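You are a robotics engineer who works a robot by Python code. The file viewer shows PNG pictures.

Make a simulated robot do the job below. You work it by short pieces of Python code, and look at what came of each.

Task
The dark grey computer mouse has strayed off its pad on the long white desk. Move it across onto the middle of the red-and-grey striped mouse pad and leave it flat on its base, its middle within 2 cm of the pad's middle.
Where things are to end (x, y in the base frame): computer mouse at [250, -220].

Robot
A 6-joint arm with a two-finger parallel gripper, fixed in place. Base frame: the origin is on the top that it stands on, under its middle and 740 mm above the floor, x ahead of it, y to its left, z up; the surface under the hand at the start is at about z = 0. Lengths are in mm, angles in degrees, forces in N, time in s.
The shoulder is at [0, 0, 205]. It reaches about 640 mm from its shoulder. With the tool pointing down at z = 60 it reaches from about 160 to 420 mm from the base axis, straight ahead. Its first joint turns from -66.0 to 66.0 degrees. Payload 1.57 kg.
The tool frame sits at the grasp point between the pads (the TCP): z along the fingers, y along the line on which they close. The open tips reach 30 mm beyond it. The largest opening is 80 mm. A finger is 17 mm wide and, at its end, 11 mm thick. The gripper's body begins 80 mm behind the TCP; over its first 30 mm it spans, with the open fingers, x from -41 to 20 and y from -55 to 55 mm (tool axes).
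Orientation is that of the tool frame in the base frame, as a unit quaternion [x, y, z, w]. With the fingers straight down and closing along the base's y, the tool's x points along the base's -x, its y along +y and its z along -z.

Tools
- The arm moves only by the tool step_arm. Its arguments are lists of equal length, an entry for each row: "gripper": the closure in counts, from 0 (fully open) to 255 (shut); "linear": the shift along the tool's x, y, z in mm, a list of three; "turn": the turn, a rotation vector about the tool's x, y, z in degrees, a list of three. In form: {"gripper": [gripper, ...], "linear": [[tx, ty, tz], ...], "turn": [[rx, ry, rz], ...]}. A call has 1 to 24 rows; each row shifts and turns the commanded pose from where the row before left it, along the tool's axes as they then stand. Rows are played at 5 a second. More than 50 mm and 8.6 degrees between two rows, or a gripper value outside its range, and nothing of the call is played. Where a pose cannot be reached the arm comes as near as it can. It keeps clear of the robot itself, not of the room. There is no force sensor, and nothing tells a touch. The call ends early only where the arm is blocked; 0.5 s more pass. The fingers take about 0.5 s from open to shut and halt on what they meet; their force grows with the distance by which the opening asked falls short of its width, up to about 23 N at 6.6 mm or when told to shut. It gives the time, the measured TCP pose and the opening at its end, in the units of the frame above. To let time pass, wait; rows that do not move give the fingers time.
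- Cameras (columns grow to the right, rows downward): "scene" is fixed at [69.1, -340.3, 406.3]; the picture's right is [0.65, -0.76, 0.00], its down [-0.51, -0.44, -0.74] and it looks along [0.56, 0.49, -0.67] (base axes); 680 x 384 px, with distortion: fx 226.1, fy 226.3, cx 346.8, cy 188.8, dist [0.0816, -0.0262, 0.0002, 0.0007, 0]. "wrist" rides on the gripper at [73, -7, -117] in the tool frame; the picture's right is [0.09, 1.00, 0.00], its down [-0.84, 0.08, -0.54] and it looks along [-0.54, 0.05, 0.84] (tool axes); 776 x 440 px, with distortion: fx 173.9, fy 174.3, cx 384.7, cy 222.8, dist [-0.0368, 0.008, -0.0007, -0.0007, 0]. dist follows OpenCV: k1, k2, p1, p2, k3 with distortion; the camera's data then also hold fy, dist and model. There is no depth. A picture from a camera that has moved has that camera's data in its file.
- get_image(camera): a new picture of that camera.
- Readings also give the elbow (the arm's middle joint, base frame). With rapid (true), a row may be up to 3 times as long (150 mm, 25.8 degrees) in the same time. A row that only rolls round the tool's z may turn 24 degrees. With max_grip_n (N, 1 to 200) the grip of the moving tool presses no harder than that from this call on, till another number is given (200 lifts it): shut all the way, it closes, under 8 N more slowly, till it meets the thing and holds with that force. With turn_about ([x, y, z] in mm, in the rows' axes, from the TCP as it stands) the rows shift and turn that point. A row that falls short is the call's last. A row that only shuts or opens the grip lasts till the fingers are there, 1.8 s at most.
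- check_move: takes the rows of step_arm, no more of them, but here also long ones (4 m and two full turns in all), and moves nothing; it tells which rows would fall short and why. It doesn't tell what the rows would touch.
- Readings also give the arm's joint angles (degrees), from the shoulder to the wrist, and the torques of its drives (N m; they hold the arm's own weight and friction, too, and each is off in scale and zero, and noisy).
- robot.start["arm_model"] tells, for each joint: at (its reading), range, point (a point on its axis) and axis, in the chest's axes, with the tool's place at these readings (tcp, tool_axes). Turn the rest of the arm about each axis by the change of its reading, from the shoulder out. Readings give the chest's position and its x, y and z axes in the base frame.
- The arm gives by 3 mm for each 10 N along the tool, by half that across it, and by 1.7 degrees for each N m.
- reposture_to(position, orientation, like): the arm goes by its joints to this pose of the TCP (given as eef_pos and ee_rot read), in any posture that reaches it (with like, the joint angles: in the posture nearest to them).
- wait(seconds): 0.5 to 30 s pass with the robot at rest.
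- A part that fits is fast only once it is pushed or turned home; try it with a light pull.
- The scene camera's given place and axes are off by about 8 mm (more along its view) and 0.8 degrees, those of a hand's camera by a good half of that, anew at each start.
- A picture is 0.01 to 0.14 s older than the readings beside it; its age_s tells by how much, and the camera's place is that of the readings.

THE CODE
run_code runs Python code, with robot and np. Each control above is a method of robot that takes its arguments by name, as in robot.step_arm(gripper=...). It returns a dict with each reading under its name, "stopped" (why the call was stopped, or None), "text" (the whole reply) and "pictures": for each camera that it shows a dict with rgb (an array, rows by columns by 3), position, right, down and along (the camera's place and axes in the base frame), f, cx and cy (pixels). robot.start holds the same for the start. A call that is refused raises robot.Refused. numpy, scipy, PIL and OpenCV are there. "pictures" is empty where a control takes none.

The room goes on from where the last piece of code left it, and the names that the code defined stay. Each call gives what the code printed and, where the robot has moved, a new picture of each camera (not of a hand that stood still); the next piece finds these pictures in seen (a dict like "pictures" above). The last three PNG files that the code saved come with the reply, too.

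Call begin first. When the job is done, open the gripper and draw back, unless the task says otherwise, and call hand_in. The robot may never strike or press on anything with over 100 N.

Request:
begin()

```text
The code runs in /workdir/runs/start0.
time: 0.0
eef_pos: [222.4, -51.8, 272.6]
ee_rot: [0.0, 1.0, 0.001, 0.001]
opening: 80.1
joint angles: [3.0, 4.0, 0.0, 76.2, 0.1, 99.7, -3.0]
joint torques: [0.09, -2.92, 0.05, -2.36, -0.42, 0.01, 0.01]
elbow: [38.4, -3.0, 429.8]
chest position: [0.2, 0.5, 205.1]
chest axes: [[1.0, 0.0, 0.0], [0.0, 1.0, 0.0], [0.0, 0.0, 1.0]]
at 0 s; pictures: scene, wrist
```

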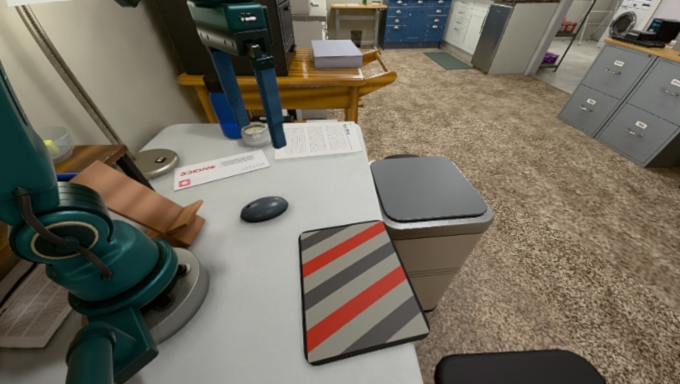

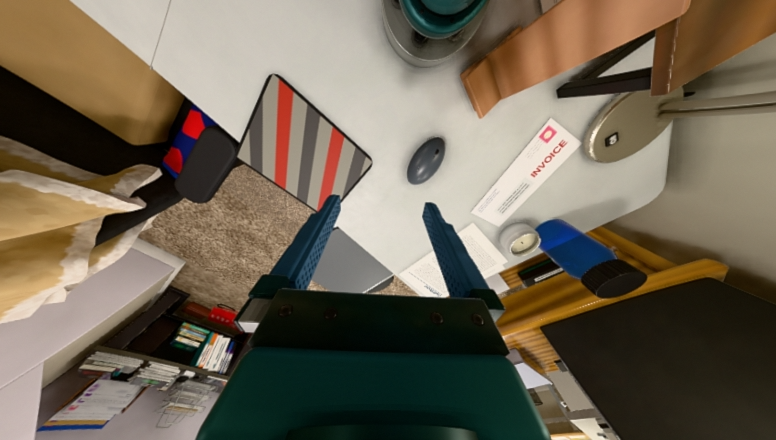

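```python
import cv2, json
from PIL import Image
s=robot.start
print(s.keys())
for k,v in s.items():
    if k not in('pictures',): print(k, v)
for n,p in s['pictures'].items():
    print(n,{k:(v if k!='rgb' else v.shape) for k,v in p.items()})
def crop(p,box,sc,name):
    im=Image.fromarray(p['rgb']).crop(box); im=im.resize((im.width*sc,im.height*sc),Image.BICUBIC); im.save(name)
crop(s['pictures']['scene'],(200,150,460,380),4,'a.png')
crop(s['pictures']['wrist'],(220,50,500,240),4,'b.png')
```

```text
dict_keys(['stopped', 'text', 'time', 'eef_pos', 'ee_rot', 'opening', 'joint angles', 'joint torques', 'elbow', 'chest position', 'chest axes', 'pictures', 'arm_model'])
stopped None
text time: 0.0
eef_pos: [222.4, -51.8, 272.6]
ee_rot: [0.0, 1.0, 0.001, 0.001]
opening: 80.1
joint angles: [3.0, 4.0, 0.0, 76.2, 0.1, 99.7, -3.0]
joint torques: [0.09, -2.92, 0.05, -2.36, -0.42, 0.01, 0.01]
elbow: [38.4, -3.0, 429.8]
chest position: [0.2, 0.5, 205.1]
chest axes: [[1.0, 0.0, 0.0], [0.0, 1.0, 0.0], [0.0, 0.0, 1.0]]
time 0.0
eef_pos [222.4, -51.8, 272.6]
ee_rot [0.0, 1.0, 0.001, 0.001]
opening 80.1
joint angles [3.0, 4.0, 0.0, 76.2, 0.1, 99.7, -3.0]
joint torques [0.09, -2.92, 0.05, -2.36, -0.42, 0.01, 0.01]
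elbow [38.4, -3.0, 429.8]
chest position [0.2, 0.5, 205.1]
chest axes [[1.0, 0.0, 0.0], [0.0, 1.0, 0.0], [0.0, 0.0, 1.0]]
arm_model {'at': [2.95, 3.96, 0.0, 76.19, 0.1, 99.73, -2.97], 'range': [[-64.0, 64.0], [-84.0, 118.0], [0.0, 0.0], [2.0, 147.0], [-164.0, 164.0], [-115.0, 115.0], [-172.0, 172.0]], 'point': [[0.0, 0.0, -105.0], [0.0, 0.0, 0.0], [4.7, -0.2, 67.9], [39.0, -2.0, 224.6], [95.9, -4.9, 258.3], [223.1, -52.0, 280.7], [223.2, -51.9, 221.7]], 'axis': [[0.0, 0.0, -1.0], [0.0515, 0.9987, 0.0], [0.0, 0.0, 0.0], [0.0515, 0.9987, 0.0], [0.984, -0.0507, 0.171], [0.0512, 0.9987, 0.0018], [0.0021, 0.0017, -1.0]], 'slides': [False, False, False, False, False, False, False], 'tcp': [223.5, -51.6, 66.7], 'tool_axes': [[-1.0, -0.0006, -0.0021], [-0.0006, 1.0, 0.0017], [0.0021, 0.0017, -1.0]]}
scene {'position': array([  69.1, -340.3,  406.3]), 'right': array([ 0.6536, -0.7568,  0.    ]), 'down': array([-0.5069, -0.4378, -0.7425]), 'along': array([ 0.5619,  0.4853, -0.6698]), 'f': 226.1, 'cx': 346.8, 'cy': 188.8, 'fy': 226.3, 'dist': array([ 0.0816, -0.0262,  0.0002,  0.0007,  0.    ]), 'model': 'radial', 'age_s': 0.035, 'rgb': (384, 680, 3)}
wrist {'position': array([150.6, -58.4, 389.5]), 'right': array([-0.0919,  0.9958,  0.0014]), 'down': array([0.8363, 0.0765, 0.5429]), 'along': array([ 0.5404,  0.0511, -0.8399]), 'f': 173.9, 'cx': 384.7, 'cy': 222.8, 'fy': 174.3, 'dist': array([-0.0368,  0.008 , -0.0007, -0.0007,  0.    ]), 'model': 'radial', 'age_s': 0.037, 'rgb': (440, 776, 3)}
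at 0 s; pictures: a.png, b.png
```

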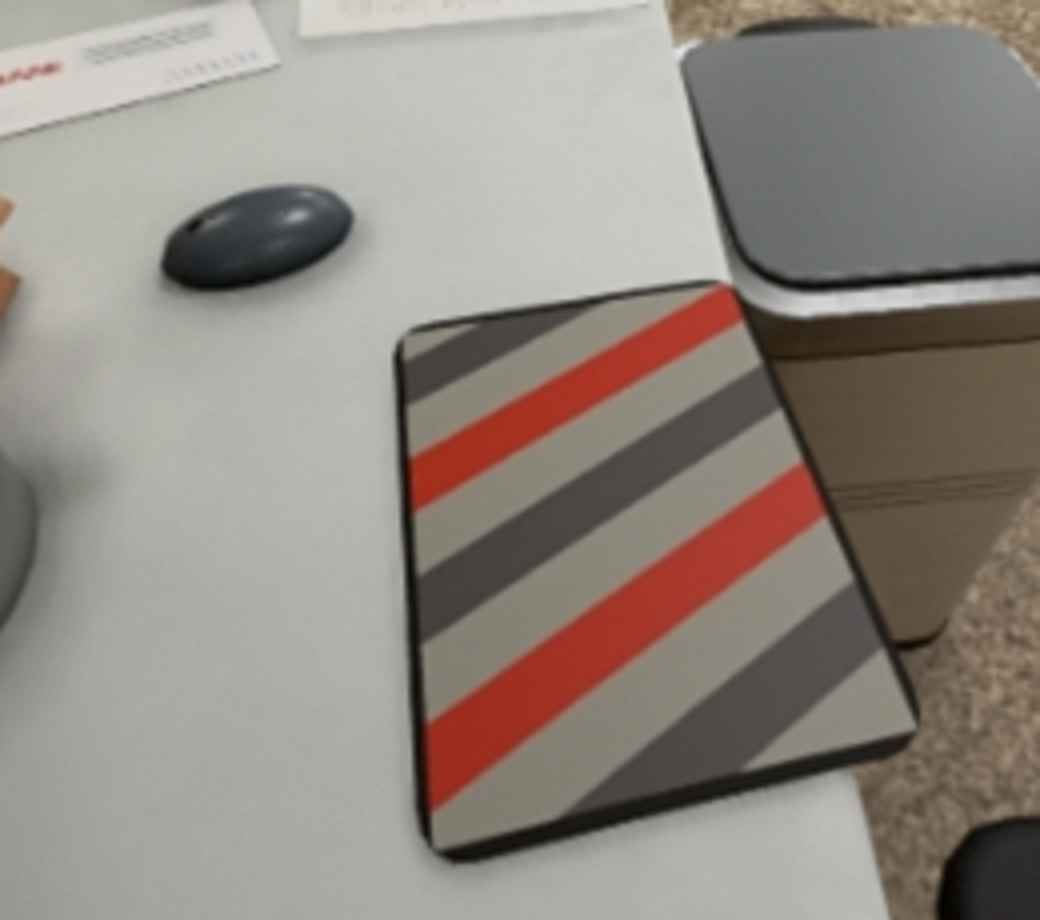

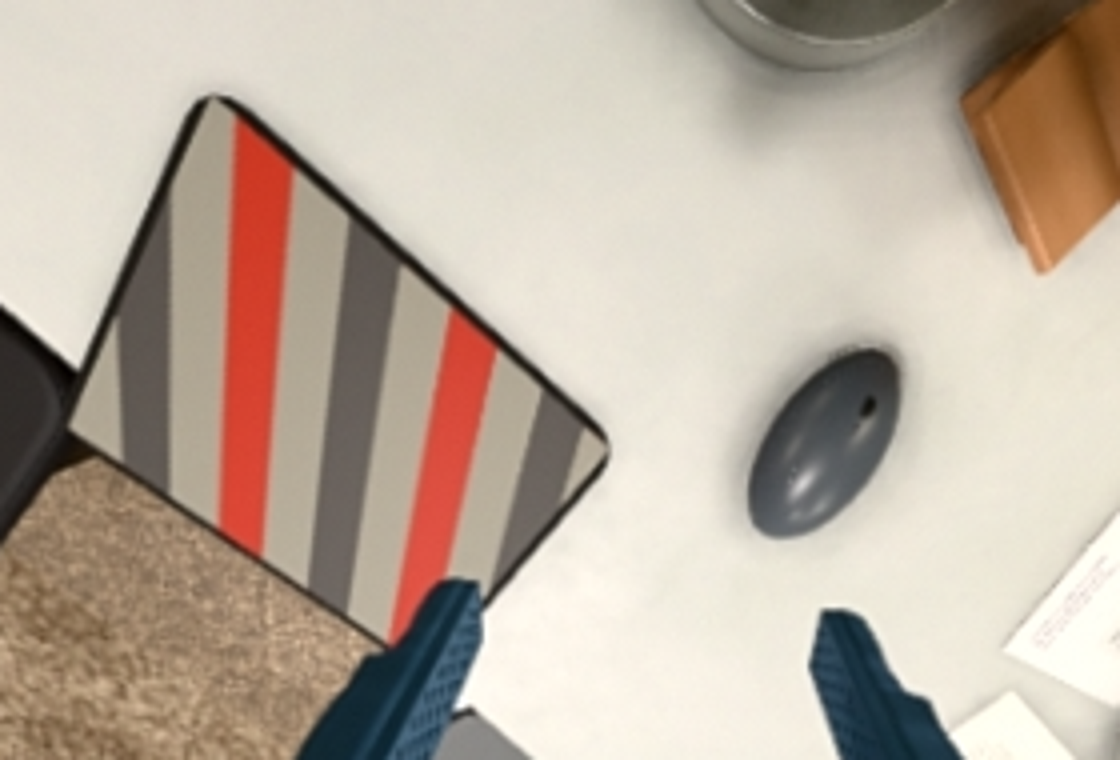

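```python
from scipy.spatial.transform import Rotation as Rot
def Kd(p): return np.array([[p['f'],0,p['cx']],[0,p['fy'],p['cy']],[0,0,1.]]), np.array(p['dist'],float)
def ray(p,uv):
    K,d=Kd(p)
    n=cv2.undistortPointsIter(np.array(uv,float).reshape(-1,1,2),K,d,None,None,(3,100,1e-9)).reshape(-1,2)
    r=n[:,0:1]*p['right']+n[:,1:2]*p['down']+p['along']
    return r/np.linalg.norm(r,axis=1,keepdims=True)
def onz(p,uv,z=0):
    r=ray(p,uv); t=(z-p['position'][2])/r[:,2]
    return p['position']+r*t[:,None]
def proj(p,X):
    X=np.array(X,float).reshape(-1,3)-p['position']
    c=np.stack([X@p['right'],X@p['down'],X@p['along']],1)
    K,d=Kd(p)
    return cv2.projectPoints(c,np.zeros(3),np.zeros(3),K,d)[0].reshape(-1,2)
def tri(ps,uvs):
    A=np.zeros((3,3));b=np.zeros(3)
    for p,uv in zip(ps,uvs):
        r=ray(p,uv)[0];M=np.eye(3)-np.outer(r,r);A+=M;b+=M@p['position']
    X=np.linalg.solve(A,b)
    return X,[np.linalg.norm(np.cross(X-p['position'],ray(p,uv)[0])) for p,uv in zip(ps,uvs)]
np.set_printoptions(precision=1,suppress=True)
S0=s['pictures']['scene'];W0=s['pictures']['wrist']
def sc(u,v): return (200+u/4-.5,150+v/4-.5)
def wr(u,v): return (220+u/4-.5,50+v/4-.5)
print('mouse',tri([S0,W0],[sc(258,237),wr(825,443)]))
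print('wheel',tri([S0,W0],[sc(194,225),wr(868,406)]))
for a,b in [((402,332),(610,450)),((432,850),(213,92)),((918,728),(68,428))]:
    print(tri([S0,W0],[sc(*a),wr(*b)]))
P=onz(S0,[sc(402,332),sc(432,850),sc(918,728),sc(733,282)],5);print(P,P.mean(0))
print(onz(W0,[wr(610,450),wr(213,92),wr(68,428)],5))
print(onz(W0,[wr(878,350),wr(772,535),wr(778,408),wr(872,478)],15))
print(onz(S0,[sc(162,265),sc(353,213)],15))
```

```text
mouse (array([221.2,  34.5,  24.2]), [np.float64(5.9052521052902955), np.float64(5.905252105290272)])
wheel (array([196.8,  45.7,  46.4]), [np.float64(7.154631172684241), np.float64(7.154631172684231)])
(array([234.8, -74.3,  18. ]), [np.float64(7.501877793388649), np.float64(7.501877793388663)])
(array([ 102.4, -248.8,   14. ]), [np.float64(8.141262261255678), np.float64(8.141262261255743)])
(array([ 247.7, -358.5,   12. ]), [np.float64(8.519298566712552), np.float64(8.519298566712429)])
[[ 232.2  -65.1    5. ]
 [  95.  -244.8    5. ]
 [ 241.6 -357.2    5. ]
 [ 378.9 -181.5    5. ]] [ 236.9 -212.2    5. ]
[[ 245.5  -76.5    5. ]
 [ 109.3 -255.3    5. ]
 [ 258.3 -368.4    5. ]]
[[182.7  52.2  15. ]
 [281.   16.8  15. ]
 [214.2   8.1  15. ]
 [244.4  64.9  15. ]]
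[[171.9  66.   15. ]
 [266.6  18.1  15. ]]
at 0 s; pictures: none, as the robot has not moved
```

```python
state={'pos':np.array(s['eef_pos']),'rot':Rot.from_quat(s['ee_rot']),'g':0}
R0=Rot.from_matrix(np.diag([-1.,1,-1]))
def Ryaw(a): return Rot.from_euler('z',a,degrees=True)*R0
def rows(pos,R,step=25,astep=6,g=None,p0=None,Rs=None):
    p0=state['pos'] if p0 is None else p0; Rs=state['rot'] if Rs is None else Rs
    pos=np.array(pos,float); rv=(Rs.inv()*R).as_rotvec()
    n=int(max(1,np.ceil(np.linalg.norm(pos-p0)/step),np.ceil(np.degrees(np.linalg.norm(rv))/astep)))
    L=[];T=[];Rc=Rs
    for i in range(n):
        L.append(Rc.inv().apply((pos-p0)/n).tolist());T.append(np.degrees(rv/n).tolist());Rc=Rc*Rot.from_rotvec(rv/n)
    return dict(gripper=[state['g'] if g is None else g]*n,linear=L,turn=T)
def upd(r):
    state['pos']=np.array(r['eef_pos']);state['rot']=Rot.from_quat(r['ee_rot'])
    print({k:r[k] for k in('stopped','time','eef_pos','ee_rot','opening','joint angles','joint torques')})
def move(pos,R,step=25,astep=6,**kw):
    r=robot.step_arm(**rows(pos,R,step,astep),**kw);upd(r);return r
print(onz(W0,[(480,117),(462,76)],10))
print(robot.check_move(**rows([230,35,170],Ryaw(-20)))['text'])
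print(robot.check_move(**rows([230,35,35],Ryaw(-20)))['text'])
print(robot.check_move(**rows([250,-220,40],Ryaw(-20)))['text'])
r=move([230,35,170],Ryaw(-20))
print(r['pictures'].keys())
```

```text
[[141.  123.   10. ]
 [ 85.3  69.4  10. ]]
every row is in reach
every row is in reach
every row is in reach
{'stopped': None, 'time': 1.8, 'eef_pos': [232.5, 34.2, 171.2], 'ee_rot': [0.175, 0.985, -0.002, -0.001], 'opening': 80.1, 'joint angles': [-18.3, 4.7, 0.0, 105.5, -0.2, 69.9, 38.4], 'joint torques': [-0.46, -2.59, 0.04, -2.72, -0.3, -0.08, 0.04]}
dict_keys([])
at 2 s; pictures: scene, wrist
```

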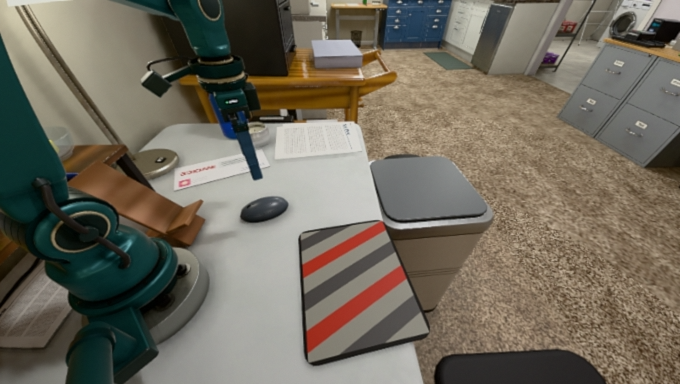

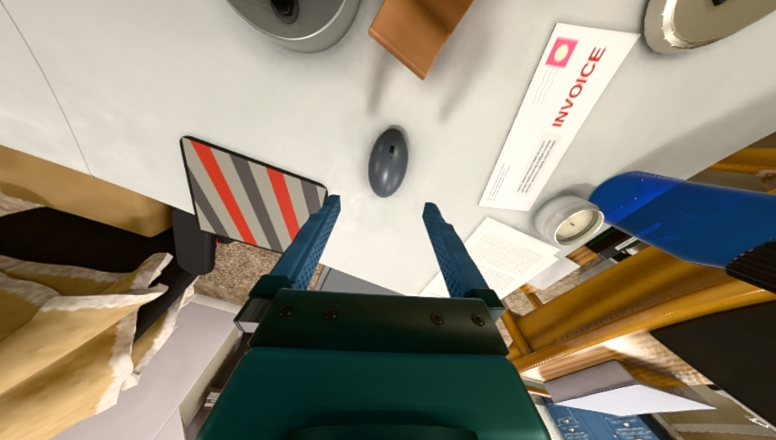

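```python
W1=seen['wrist'];S1=seen['scene']
print({k:v for k,v in W1.items() if k!='rgb'})
crop(W1,(330,100,450,220),8,'a.png')
r=move([230,35,100],Ryaw(-20))
W2=robot.get_image(camera='wrist')['pictures']['wrist']
crop(W2,(320,110,460,250),7,'b.png')
```

```text
{'position': array([161.5,  51.8, 287.3]), 'right': array([ 0.3,  1. , -0. ]), 'down': array([ 0.8, -0.2,  0.5]), 'along': array([ 0.5, -0.1, -0.8]), 'f': 173.9, 'cx': 384.7, 'cy': 222.8, 'fy': 174.3, 'dist': array([-0.,  0., -0., -0.,  0.]), 'model': 'radial', 'age_s': 0.017}
{'stopped': None, 'time': 2.9, 'eef_pos': [228.5, 34.2, 99.3], 'ee_rot': [0.173, 0.985, 0.002, 0.001], 'opening': 80.1, 'joint angles': [-18.6, 11.0, 0.0, 120.3, 0.1, 48.5, 38.5], 'joint torques': [-0.23, -3.57, -0.04, -1.94, -0.3, -0.08, 0.04]}
at 3 s; pictures: scene, wrist, a.png, b.png
```

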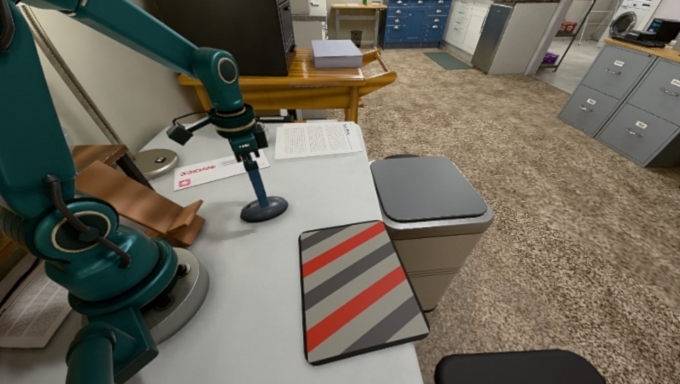

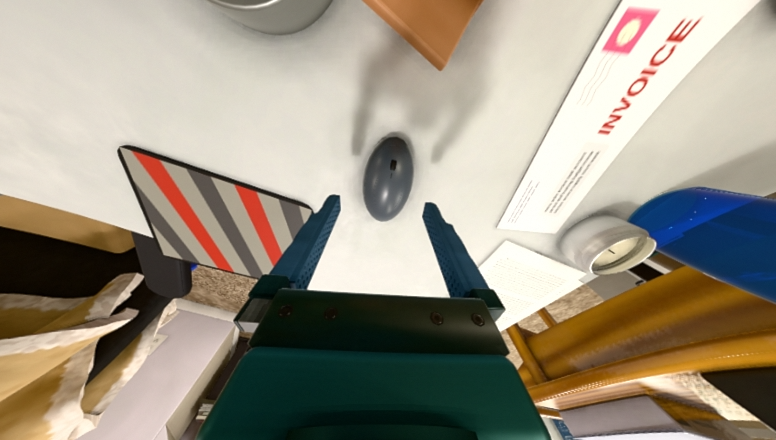

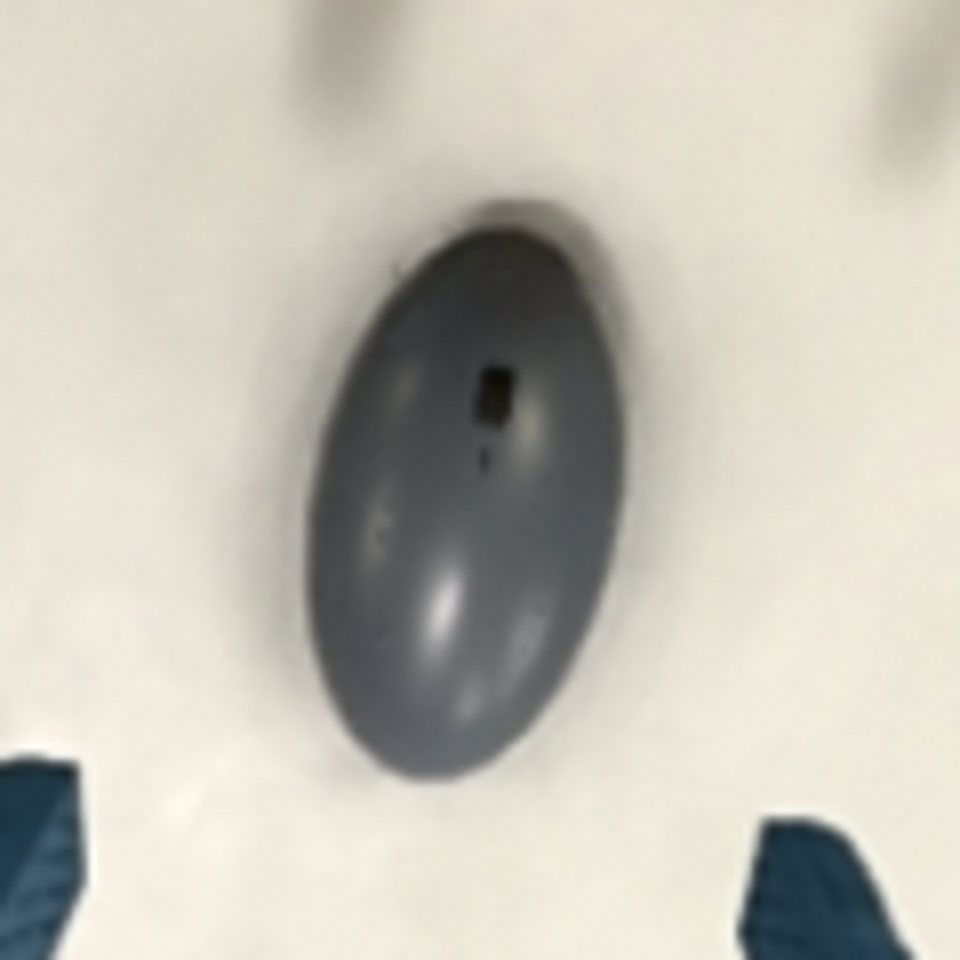

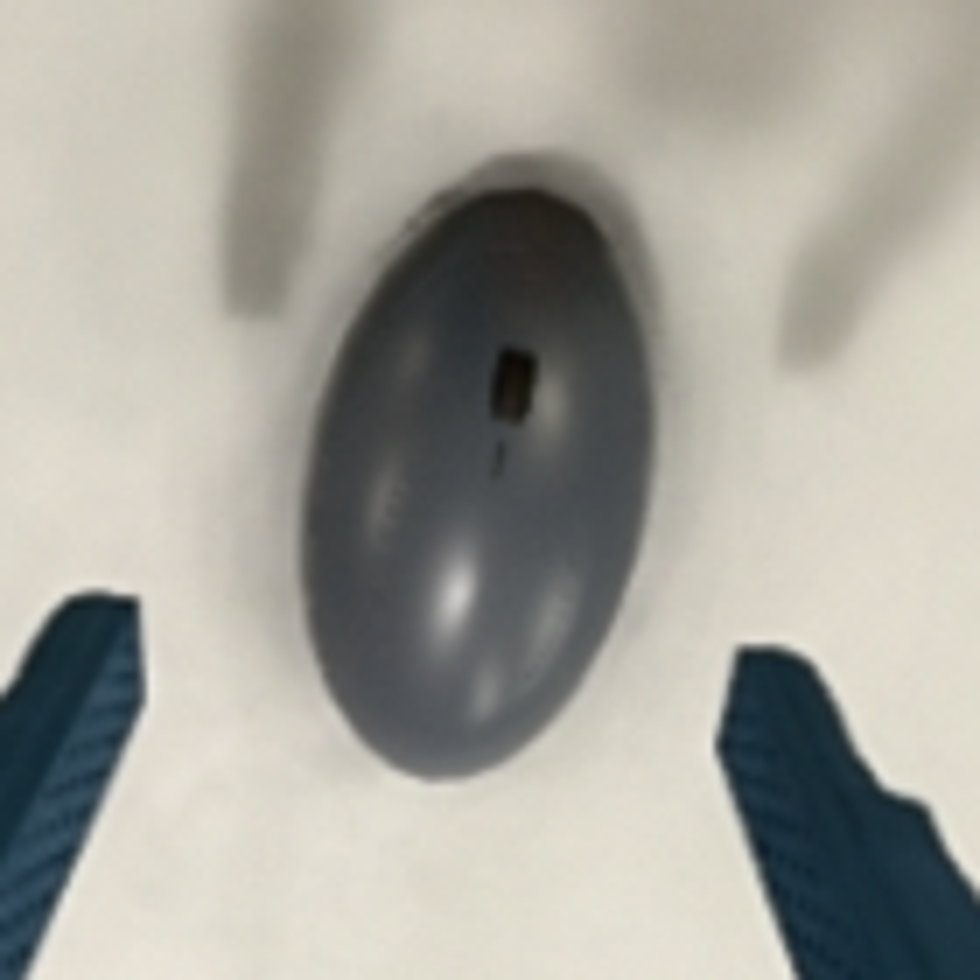

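```python
from scipy.optimize import least_squares
def outline(p,seed,thr=None,rad=60):
    g=p['rgb'].astype(np.float32)
    u,v=seed;x0,y0=int(u-rad),int(v-rad)
    c=g[y0:y0+2*rad,x0:x0+2*rad,0]
    c=cv2.resize(c,None,fx=4,fy=4,interpolation=cv2.INTER_CUBIC)
    m=(c<thr).astype(np.uint8)
    n,l=cv2.connectedComponents(m);m=(l==l[rad*4,rad*4]).astype(np.uint8)
    cs,_=cv2.findContours(m,cv2.RETR_EXTERNAL,cv2.CHAIN_APPROX_NONE)
    c=max(cs,key=len)[:,0,:]
    return (c+.5)/4-.5+[x0,y0]
O=[outline(W0,(424,158),125),outline(W1,(388,158),125),outline(W2,(385,175),120),outline(S0,(262,212),110)]
Ps=[W0,W1,W2,S0]
def res_one(x,p,o,off=np.zeros(3)):
    c=x[:3];ax=x[3:6];Rm=Rot.from_euler('z',x[6],degrees=True).as_matrix()
    r=(ray(p,o)@Rm)/ax;q=((p['position']+off-c)@Rm)/ax
    r/=np.linalg.norm(r,axis=1,keepdims=True)
    return (np.linalg.norm(np.cross(q,r),axis=1)-1)*30
f=least_squares(lambda x:np.concatenate([res_one(x,p,o[::5]) for p,o in zip(Ps[:3],O[:3])]),[230,35,15,50,30,18,-20],loss='soft_l1',f_scale=.5)
print(f.x,np.std(f.fun))
f=least_squares(lambda x:np.concatenate([res_one(x,p,o[::5]) for p,o in zip(Ps[:3],O[:3])]+[res_one(x,S0,O[3][::5],x[7:10]),x[7:10]/10]),[230,35,15,50,30,18,-20,0,0,0],loss='soft_l1',f_scale=.5)
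print(f.x,np.std(f.fun))
Rt=state['rot'];tp=state['pos']
for y in(-40,40):
    for x in (8.5,0,-8.5): print(x,y,proj(W2,tp+Rt.apply([x,y,30])))
print('wheel',tri([W0,W1,W2],[wr(868,406),(330+495/8-.5,100+396/8-.5),(320+513/7-.5,110+386/7-.5)]))
print('stand tip',tri([W0,W1,W2],[wr(1043,273),(423,79),(441,69.5)]))
print('envelope corner',tri([W0,W1,W2],[wr(1003,650),(478,205),(497,227)]))
print('pad corner',tri([W0,W1,W2],[wr(213,92),(182,137),(120,147)]))
```

```text
[231.3  37.    7.3  54.7  29.9  26.1 -25.2] 0.6418969871674944
[231.3  37.    7.3  54.7  29.9  26.3 -25.2  10.3 -13.4   1. ] 0.6272782592178626
8.5 -40 [[341.4 190.6]]
0 -40 [[341.8 199.1]]
-8.5 -40 [[342.2 207.2]]
8.5 40 [[427.9 198. ]]
0 40 [[425.9 206.1]]
-8.5 40 [[424.  213.8]]
wheel (array([206.2,  48.9,  31. ]), [np.float64(0.08178958485855914), np.float64(0.4967648547423291), np.float64(0.49660250323074717)])
stand tip (array([143.8,  94.5,  71.2]), [np.float64(0.2906653471861362), np.float64(0.17783192249312466), np.float64(0.3803919843871784)])
envelope corner (array([348.3, 183.9,  -2.5]), [np.float64(0.9637413944724573), np.float64(1.3920766192478793), np.float64(0.8699342359504009)])
pad corner (array([ 109.9, -256.5,    2.6]), [np.float64(0.7999134904636563), np.float64(0.29743145074384475), np.float64(0.540840011534943)])
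at 3 s; pictures: none, as the robot has not moved
```

```python
r=move([229,40,85],Ryaw(-25),step=15)
r=move([229,40,62],Ryaw(-25),step=10)
W3=robot.get_image(camera='wrist')['pictures']['wrist']
crop(W3,(310,120,470,280),6,'b.png')
S3=robot.get_image(camera='scene')['pictures']['scene']
crop(S3,(200,140,330,250),7,'a.png')
```

```text
{'stopped': None, 'time': 3.7, 'eef_pos': [229.1, 43.5, 84.4], 'ee_rot': [0.215, 0.977, -0.002, -0.002], 'opening': 80.1, 'joint angles': [-20.6, 14.0, 0.0, 121.3, -0.2, 44.9, 45.5], 'joint torques': [-0.35, -3.3, 0.0, -1.76, -0.22, -0.08, 0.02]}
{'stopped': None, 'time': 4.8, 'eef_pos': [228.6, 38.1, 60.5], 'ee_rot': [0.214, 0.977, 0.002, 0.001], 'opening': 80.1, 'joint angles': [-19.4, 17.9, 0.0, 124.5, 0.1, 37.3, 44.1], 'joint torques': [0.42, -3.03, 0.01, -1.98, -0.28, -0.09, -0.03]}
at 5 s; pictures: scene, wrist, b.png, a.png
```

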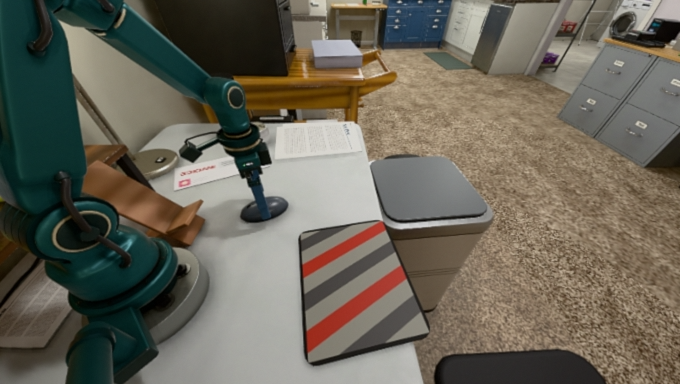

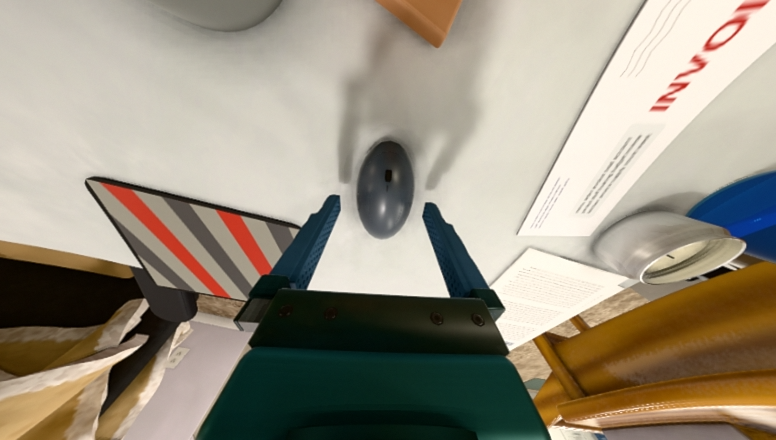

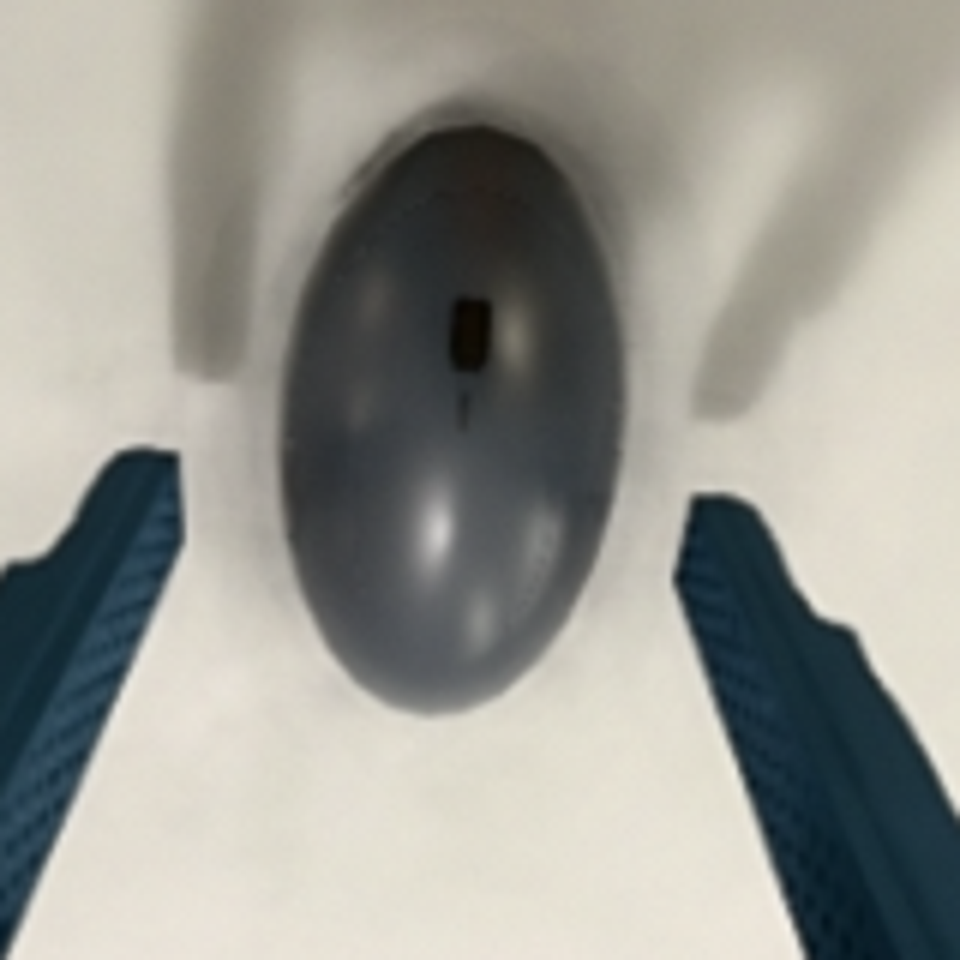

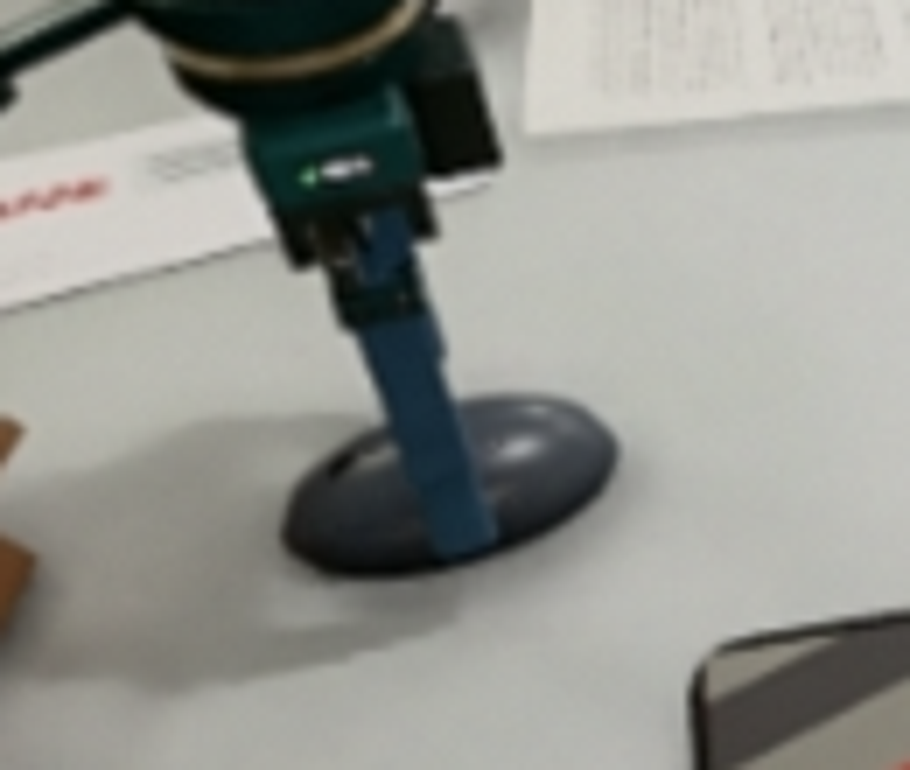

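```python
r=move([229,39.5,36],Ryaw(-25),step=6)
W4=robot.get_image(camera='wrist')['pictures']['wrist']
crop(W4,(310,120,470,280),6,'b.png')
S4=robot.get_image(camera='scene')['pictures']['scene']
crop(S4,(200,140,330,250),7,'a.png')
```

```text
{'stopped': None, 'time': 6.2, 'eef_pos': [230.1, 39.1, 37.1], 'ee_rot': [0.219, 0.976, 0.001, 0.002], 'opening': 80.1, 'joint angles': [-19.8, 22.8, 0.0, 126.3, 0.1, 30.6, 44.9], 'joint torques': [0.2, -3.19, -0.02, -1.81, -0.17, -0.08, -0.05]}
at 6 s; pictures: scene, wrist, b.png, a.png
```

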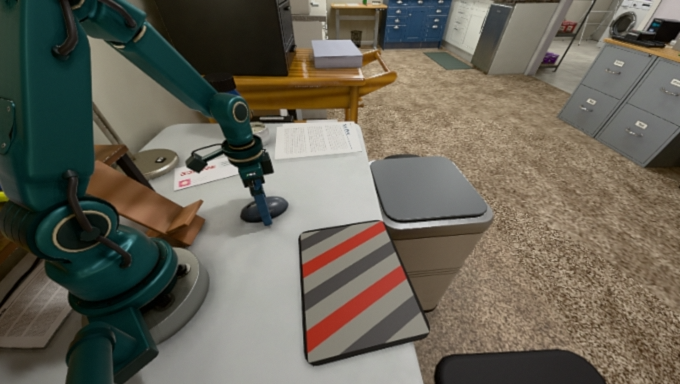

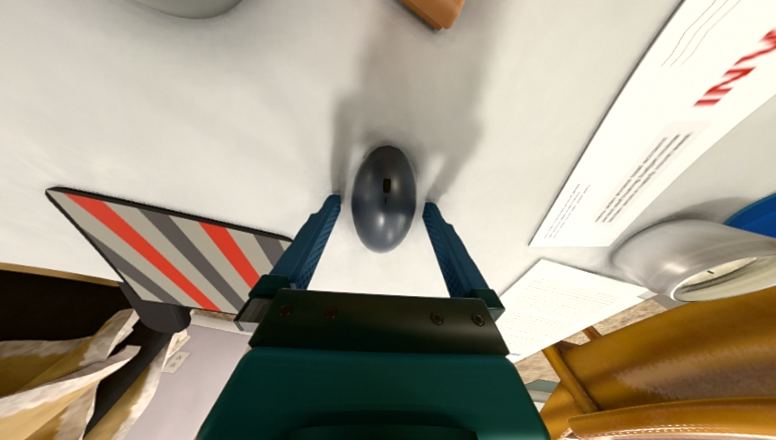

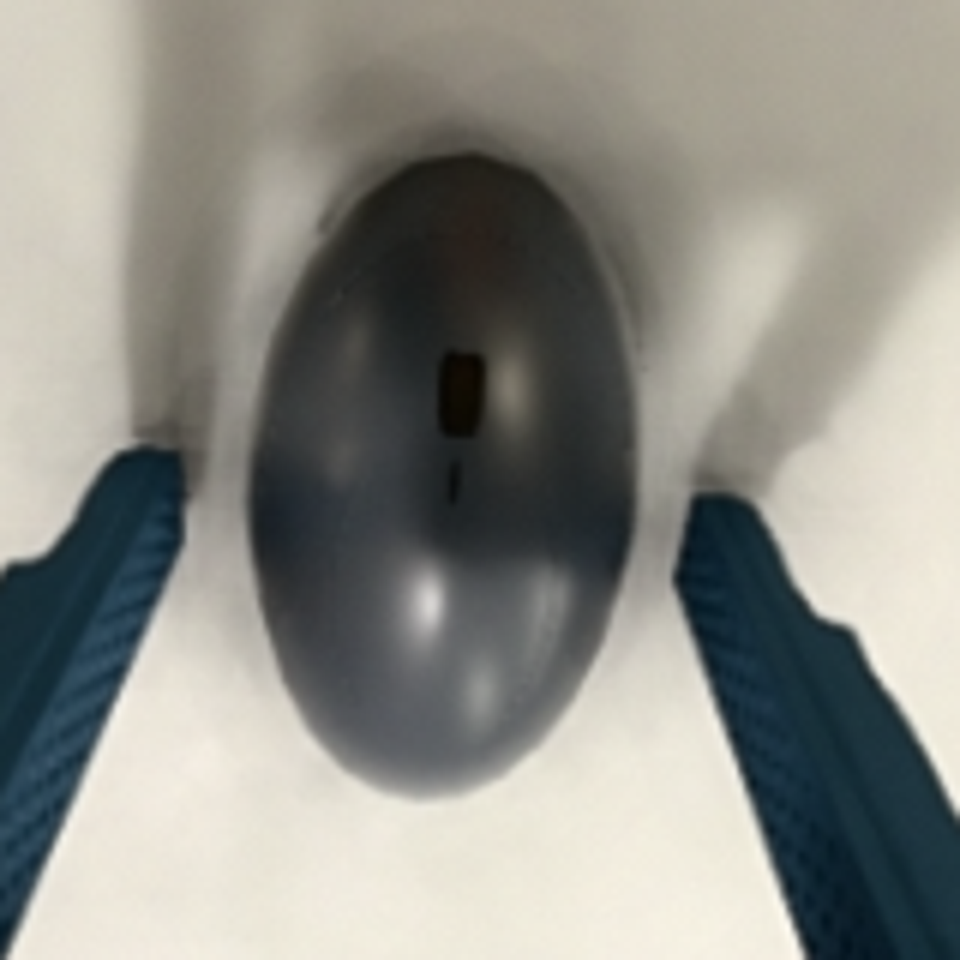

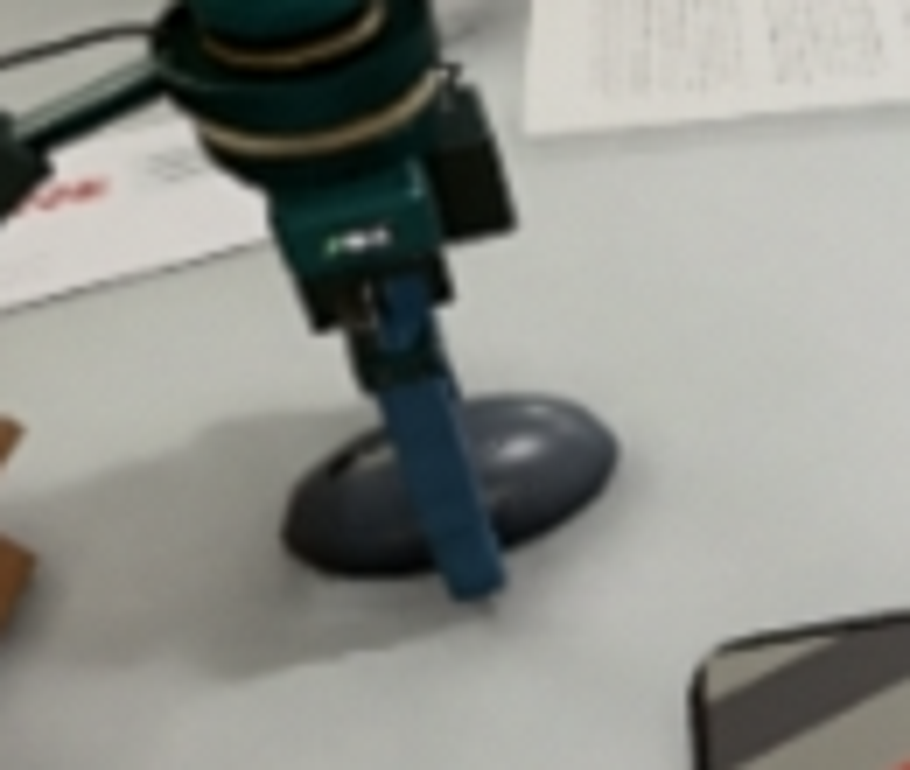

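```python
r=move(state['pos']+[-1.0,0.5,-4],state['rot'],step=2)
state['g']=255
r=robot.step_arm(gripper=[255]*4,linear=[[0,0,0]]*4,turn=[[0,0,0]]*4,max_grip_n=15);upd(r)
r=robot.wait(seconds=0.6);upd(r)
W5=robot.get_image(camera='wrist')['pictures']['wrist']
crop(W5,(310,120,470,280),6,'b.png')
S5=robot.get_image(camera='scene')['pictures']['scene']
crop(S5,(200,140,330,250),7,'a.png')
grasp=dict(pos=state['pos'].copy(),rot=state['rot'])
```

```text
{'stopped': None, 'time': 7.2, 'eef_pos': [228.4, 39.1, 32.8], 'ee_rot': [0.219, 0.976, 0.001, 0.002], 'opening': 80.1, 'joint angles': [-19.9, 23.5, 0.0, 127.0, 0.1, 29.2, 45.0], 'joint torques': [0.55, -3.24, -0.02, -1.39, -0.15, -0.1, -0.05]}
{'stopped': None, 'time': 8.7, 'eef_pos': [228.4, 39.0, 32.7], 'ee_rot': [0.219, 0.976, 0.002, 0.002], 'opening': 62.7, 'joint angles': [-19.8, 23.5, 0.0, 127.0, 0.2, 29.2, 44.9], 'joint torques': [0.01, -3.57, 0.03, -1.6, -0.21, -0.02, 0.0]}
{'stopped': None, 'time': 9.3, 'eef_pos': [228.4, 39.0, 32.7], 'ee_rot': [0.219, 0.976, 0.002, 0.002], 'opening': 62.7, 'joint angles': [-19.8, 23.5, 0.0, 127.0, 0.2, 29.2, 44.9], 'joint torques': [-0.06, -3.58, -0.02, -1.54, -0.19, -0.02, 0.0]}
at 9 s; pictures: scene, wrist, b.png, a.png
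```

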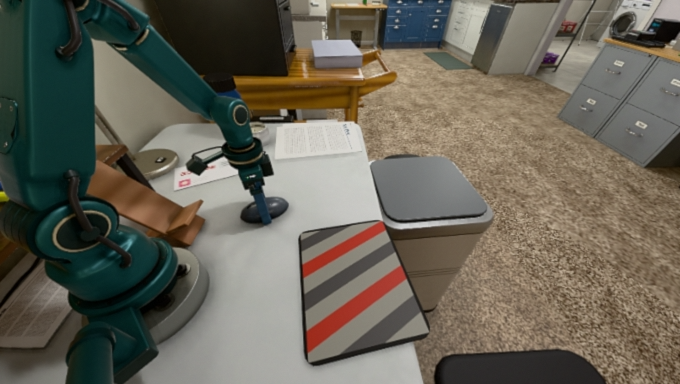

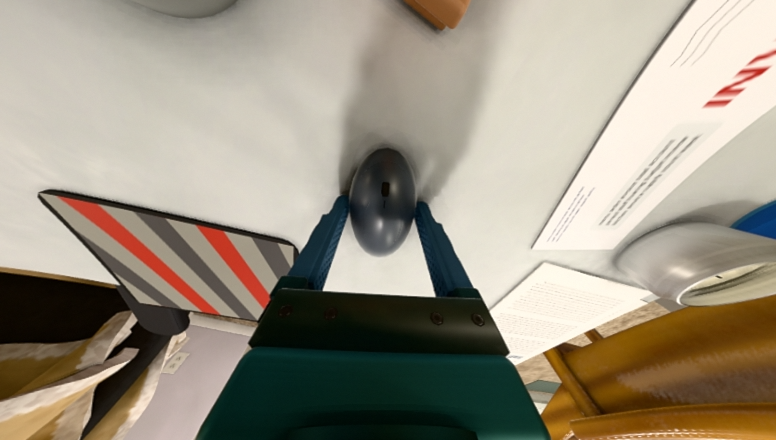

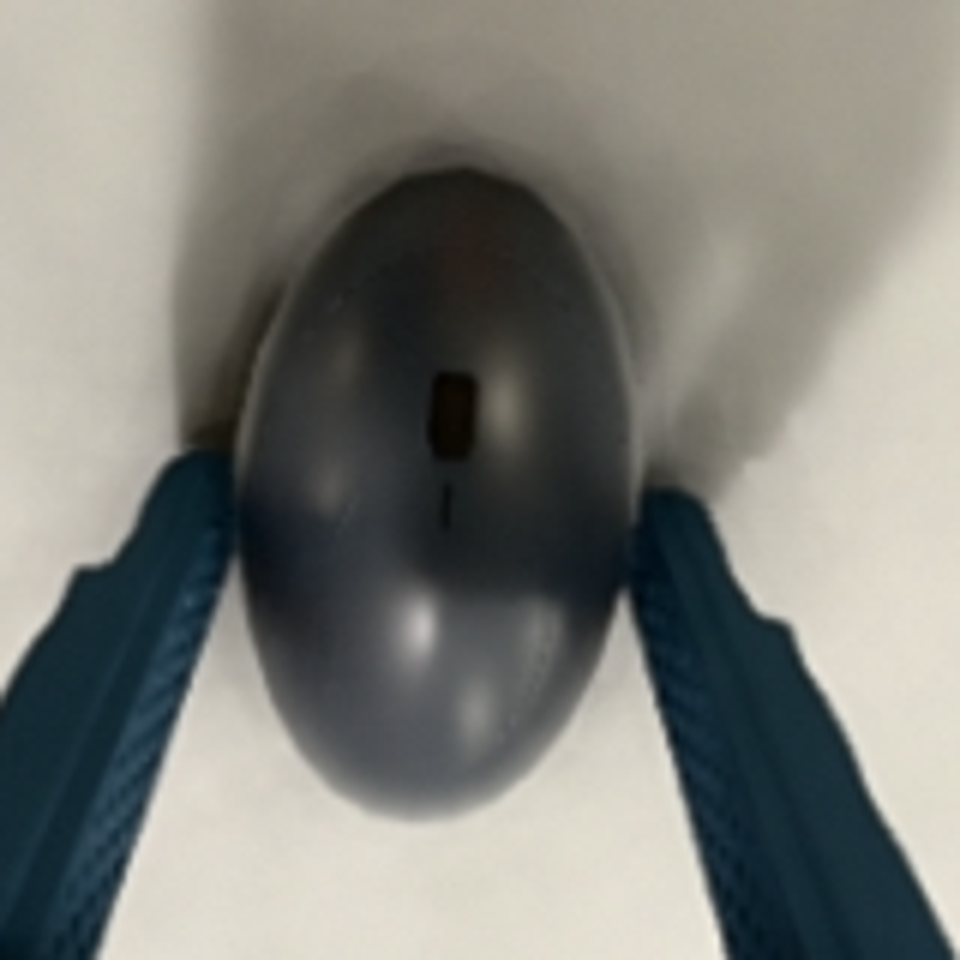

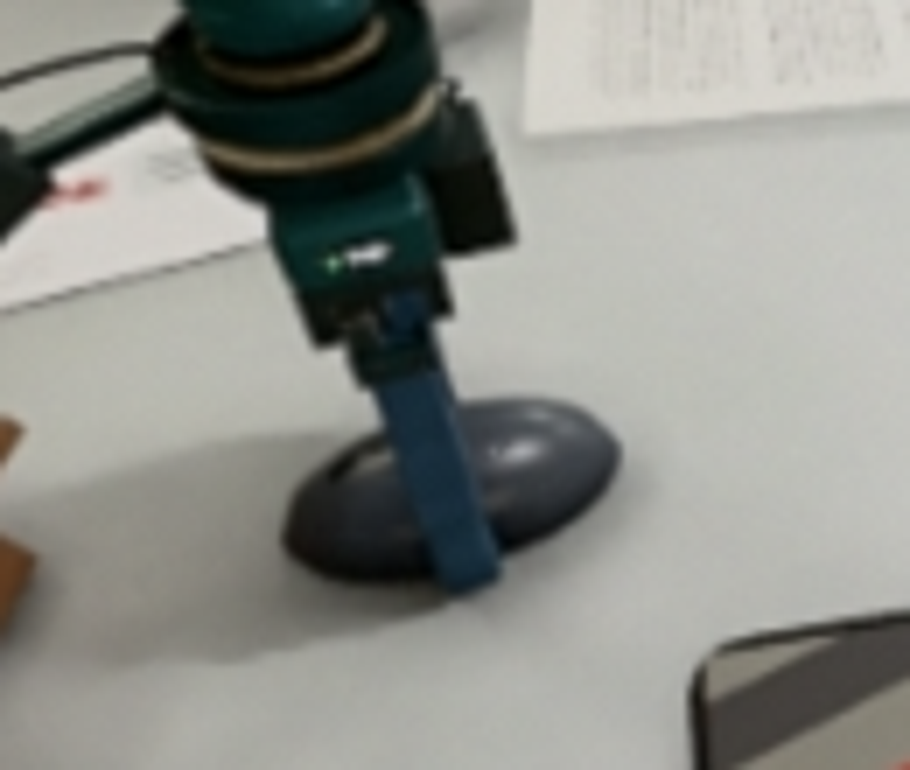

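```python
r=move(state['pos']+[0,0,20],state['rot'],step=4)
r=robot.wait(seconds=0.5);upd(r)
W6=robot.get_image(camera='wrist')['pictures']['wrist']
crop(W6,(310,120,470,280),6,'b.png')
S6=robot.get_image(camera='scene')['pictures']['scene']
crop(S6,(200,140,330,250),7,'a.png')
```

```text
{'stopped': None, 'time': 10.7, 'eef_pos': [228.5, 39.9, 52.4], 'ee_rot': [0.219, 0.976, 0.001, 0.001], 'opening': 62.7, 'joint angles': [-20.0, 19.4, 0.0, 125.5, 0.1, 34.9, 45.2], 'joint torques': [-0.36, -3.85, 0.09, -2.09, -0.27, 0.06, 0.04]}
{'stopped': None, 'time': 11.2, 'eef_pos': [228.6, 40.0, 52.3], 'ee_rot': [0.219, 0.976, 0.002, 0.002], 'opening': 62.7, 'joint angles': [-20.0, 19.4, 0.0, 125.4, 0.1, 34.9, 45.2], 'joint torques': [0.04, -3.59, 0.08, -1.82, -0.25, -0.03, 0.0]}
at 11 s; pictures: scene, wrist, b.png, a.png
```

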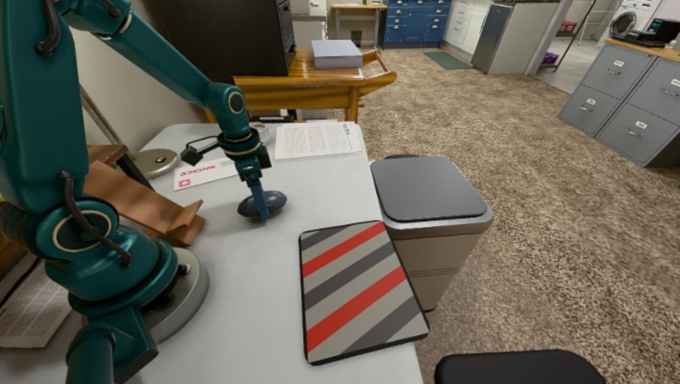

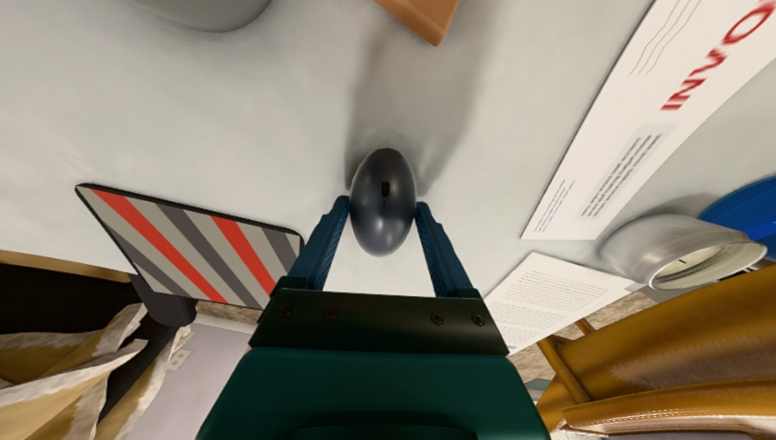

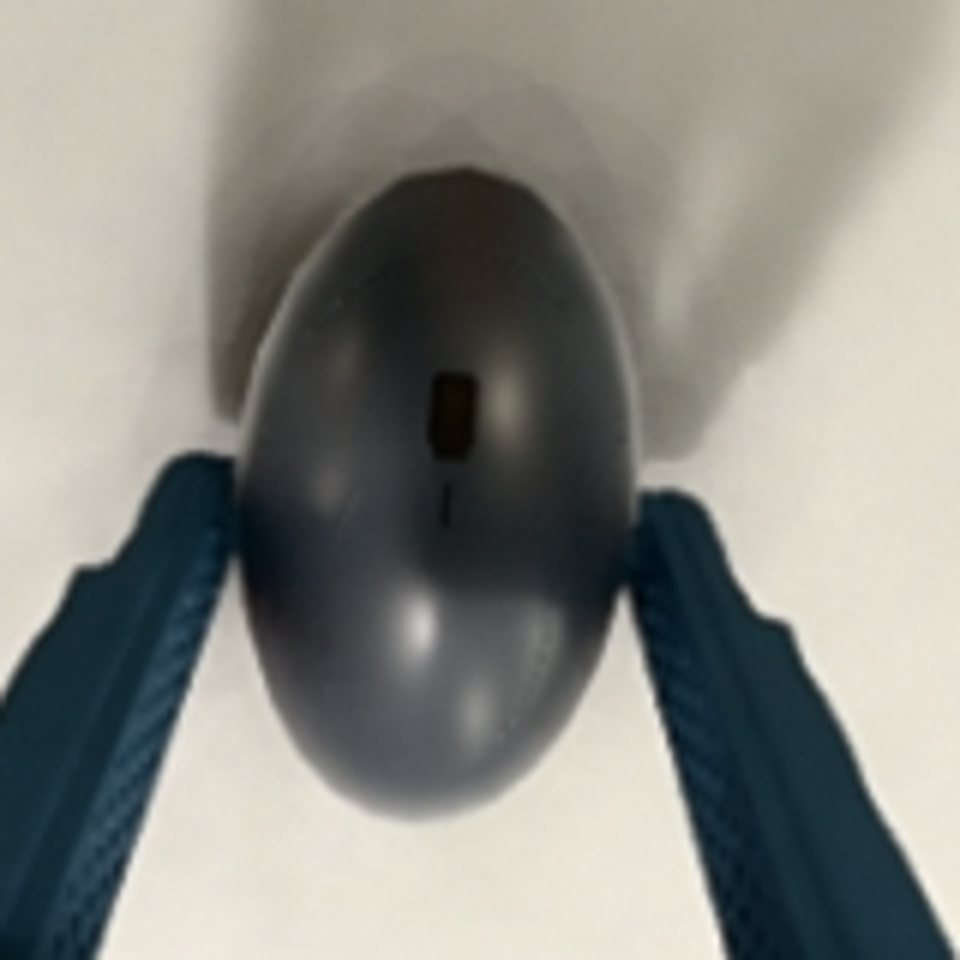

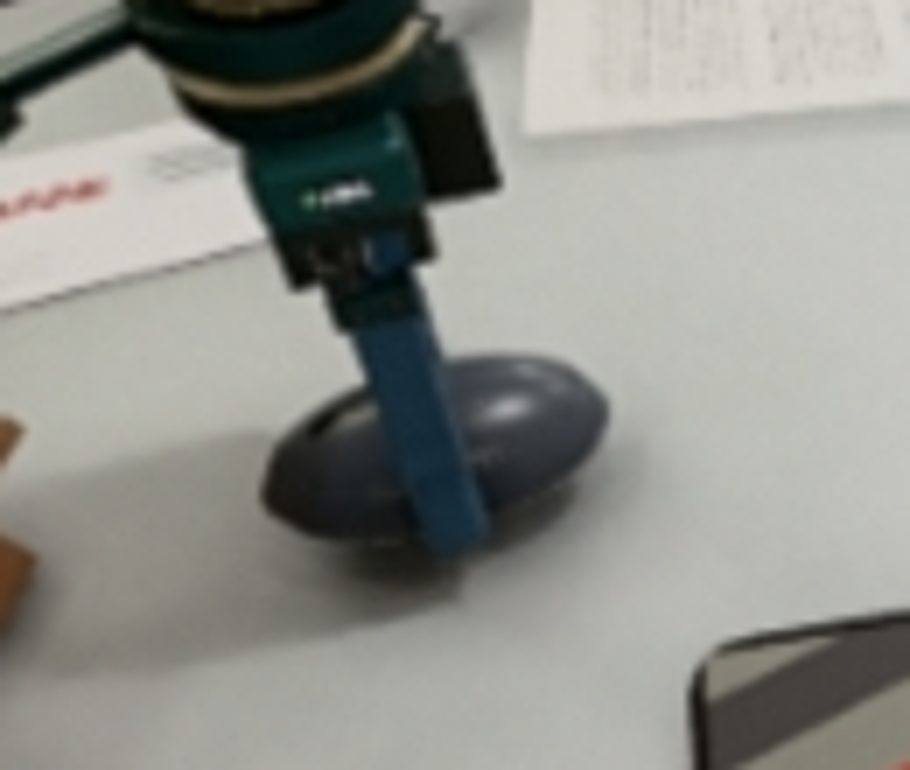

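```python
r=move([229,40,72],Ryaw(-25),step=7)
r=move([250,-220,72],Ryaw(-25),step=14)
r=robot.wait(seconds=0.5);upd(r)
W7=robot.get_image(camera='wrist')['pictures']['wrist']
crop(W7,(230,70,560,330),3,'b.png')
S7=robot.get_image(camera='scene')['pictures']['scene']
crop(S7,(260,170,460,380),4,'a.png')
```

```text
{'stopped': None, 'time': 12.3, 'eef_pos': [229.3, 40.6, 71.8], 'ee_rot': [0.219, 0.976, -0.002, 0.0], 'opening': 62.7, 'joint angles': [-20.2, 16.1, 0.0, 122.9, -0.1, 41.2, 45.6], 'joint torques': [-0.41, -3.98, 0.12, -1.77, -0.29, 0.1, 0.05]}
{'stopped': None, 'time': 16.6, 'eef_pos': [250.1, -218.4, 73.0], 'ee_rot': [0.214, 0.977, 0.0, -0.001], 'opening': 62.7, 'joint angles': [34.2, 37.2, 0.0, 85.4, 0.0, 57.7, -9.5], 'joint torques': [0.2, -5.51, 0.04, -2.32, -0.48, -0.09, 0.04]}
{'stopped': None, 'time': 17.1, 'eef_pos': [250.2, -218.3, 73.1], 'ee_rot': [0.214, 0.977, 0.0, -0.001], 'opening': 62.7, 'joint angles': [34.1, 37.1, 0.0, 85.5, -0.1, 57.6, -9.4], 'joint torques': [-0.05, -5.55, 0.0, -2.34, -0.37, 0.0, 0.01]}
at 17 s; pictures: scene, wrist, b.png, a.png
```

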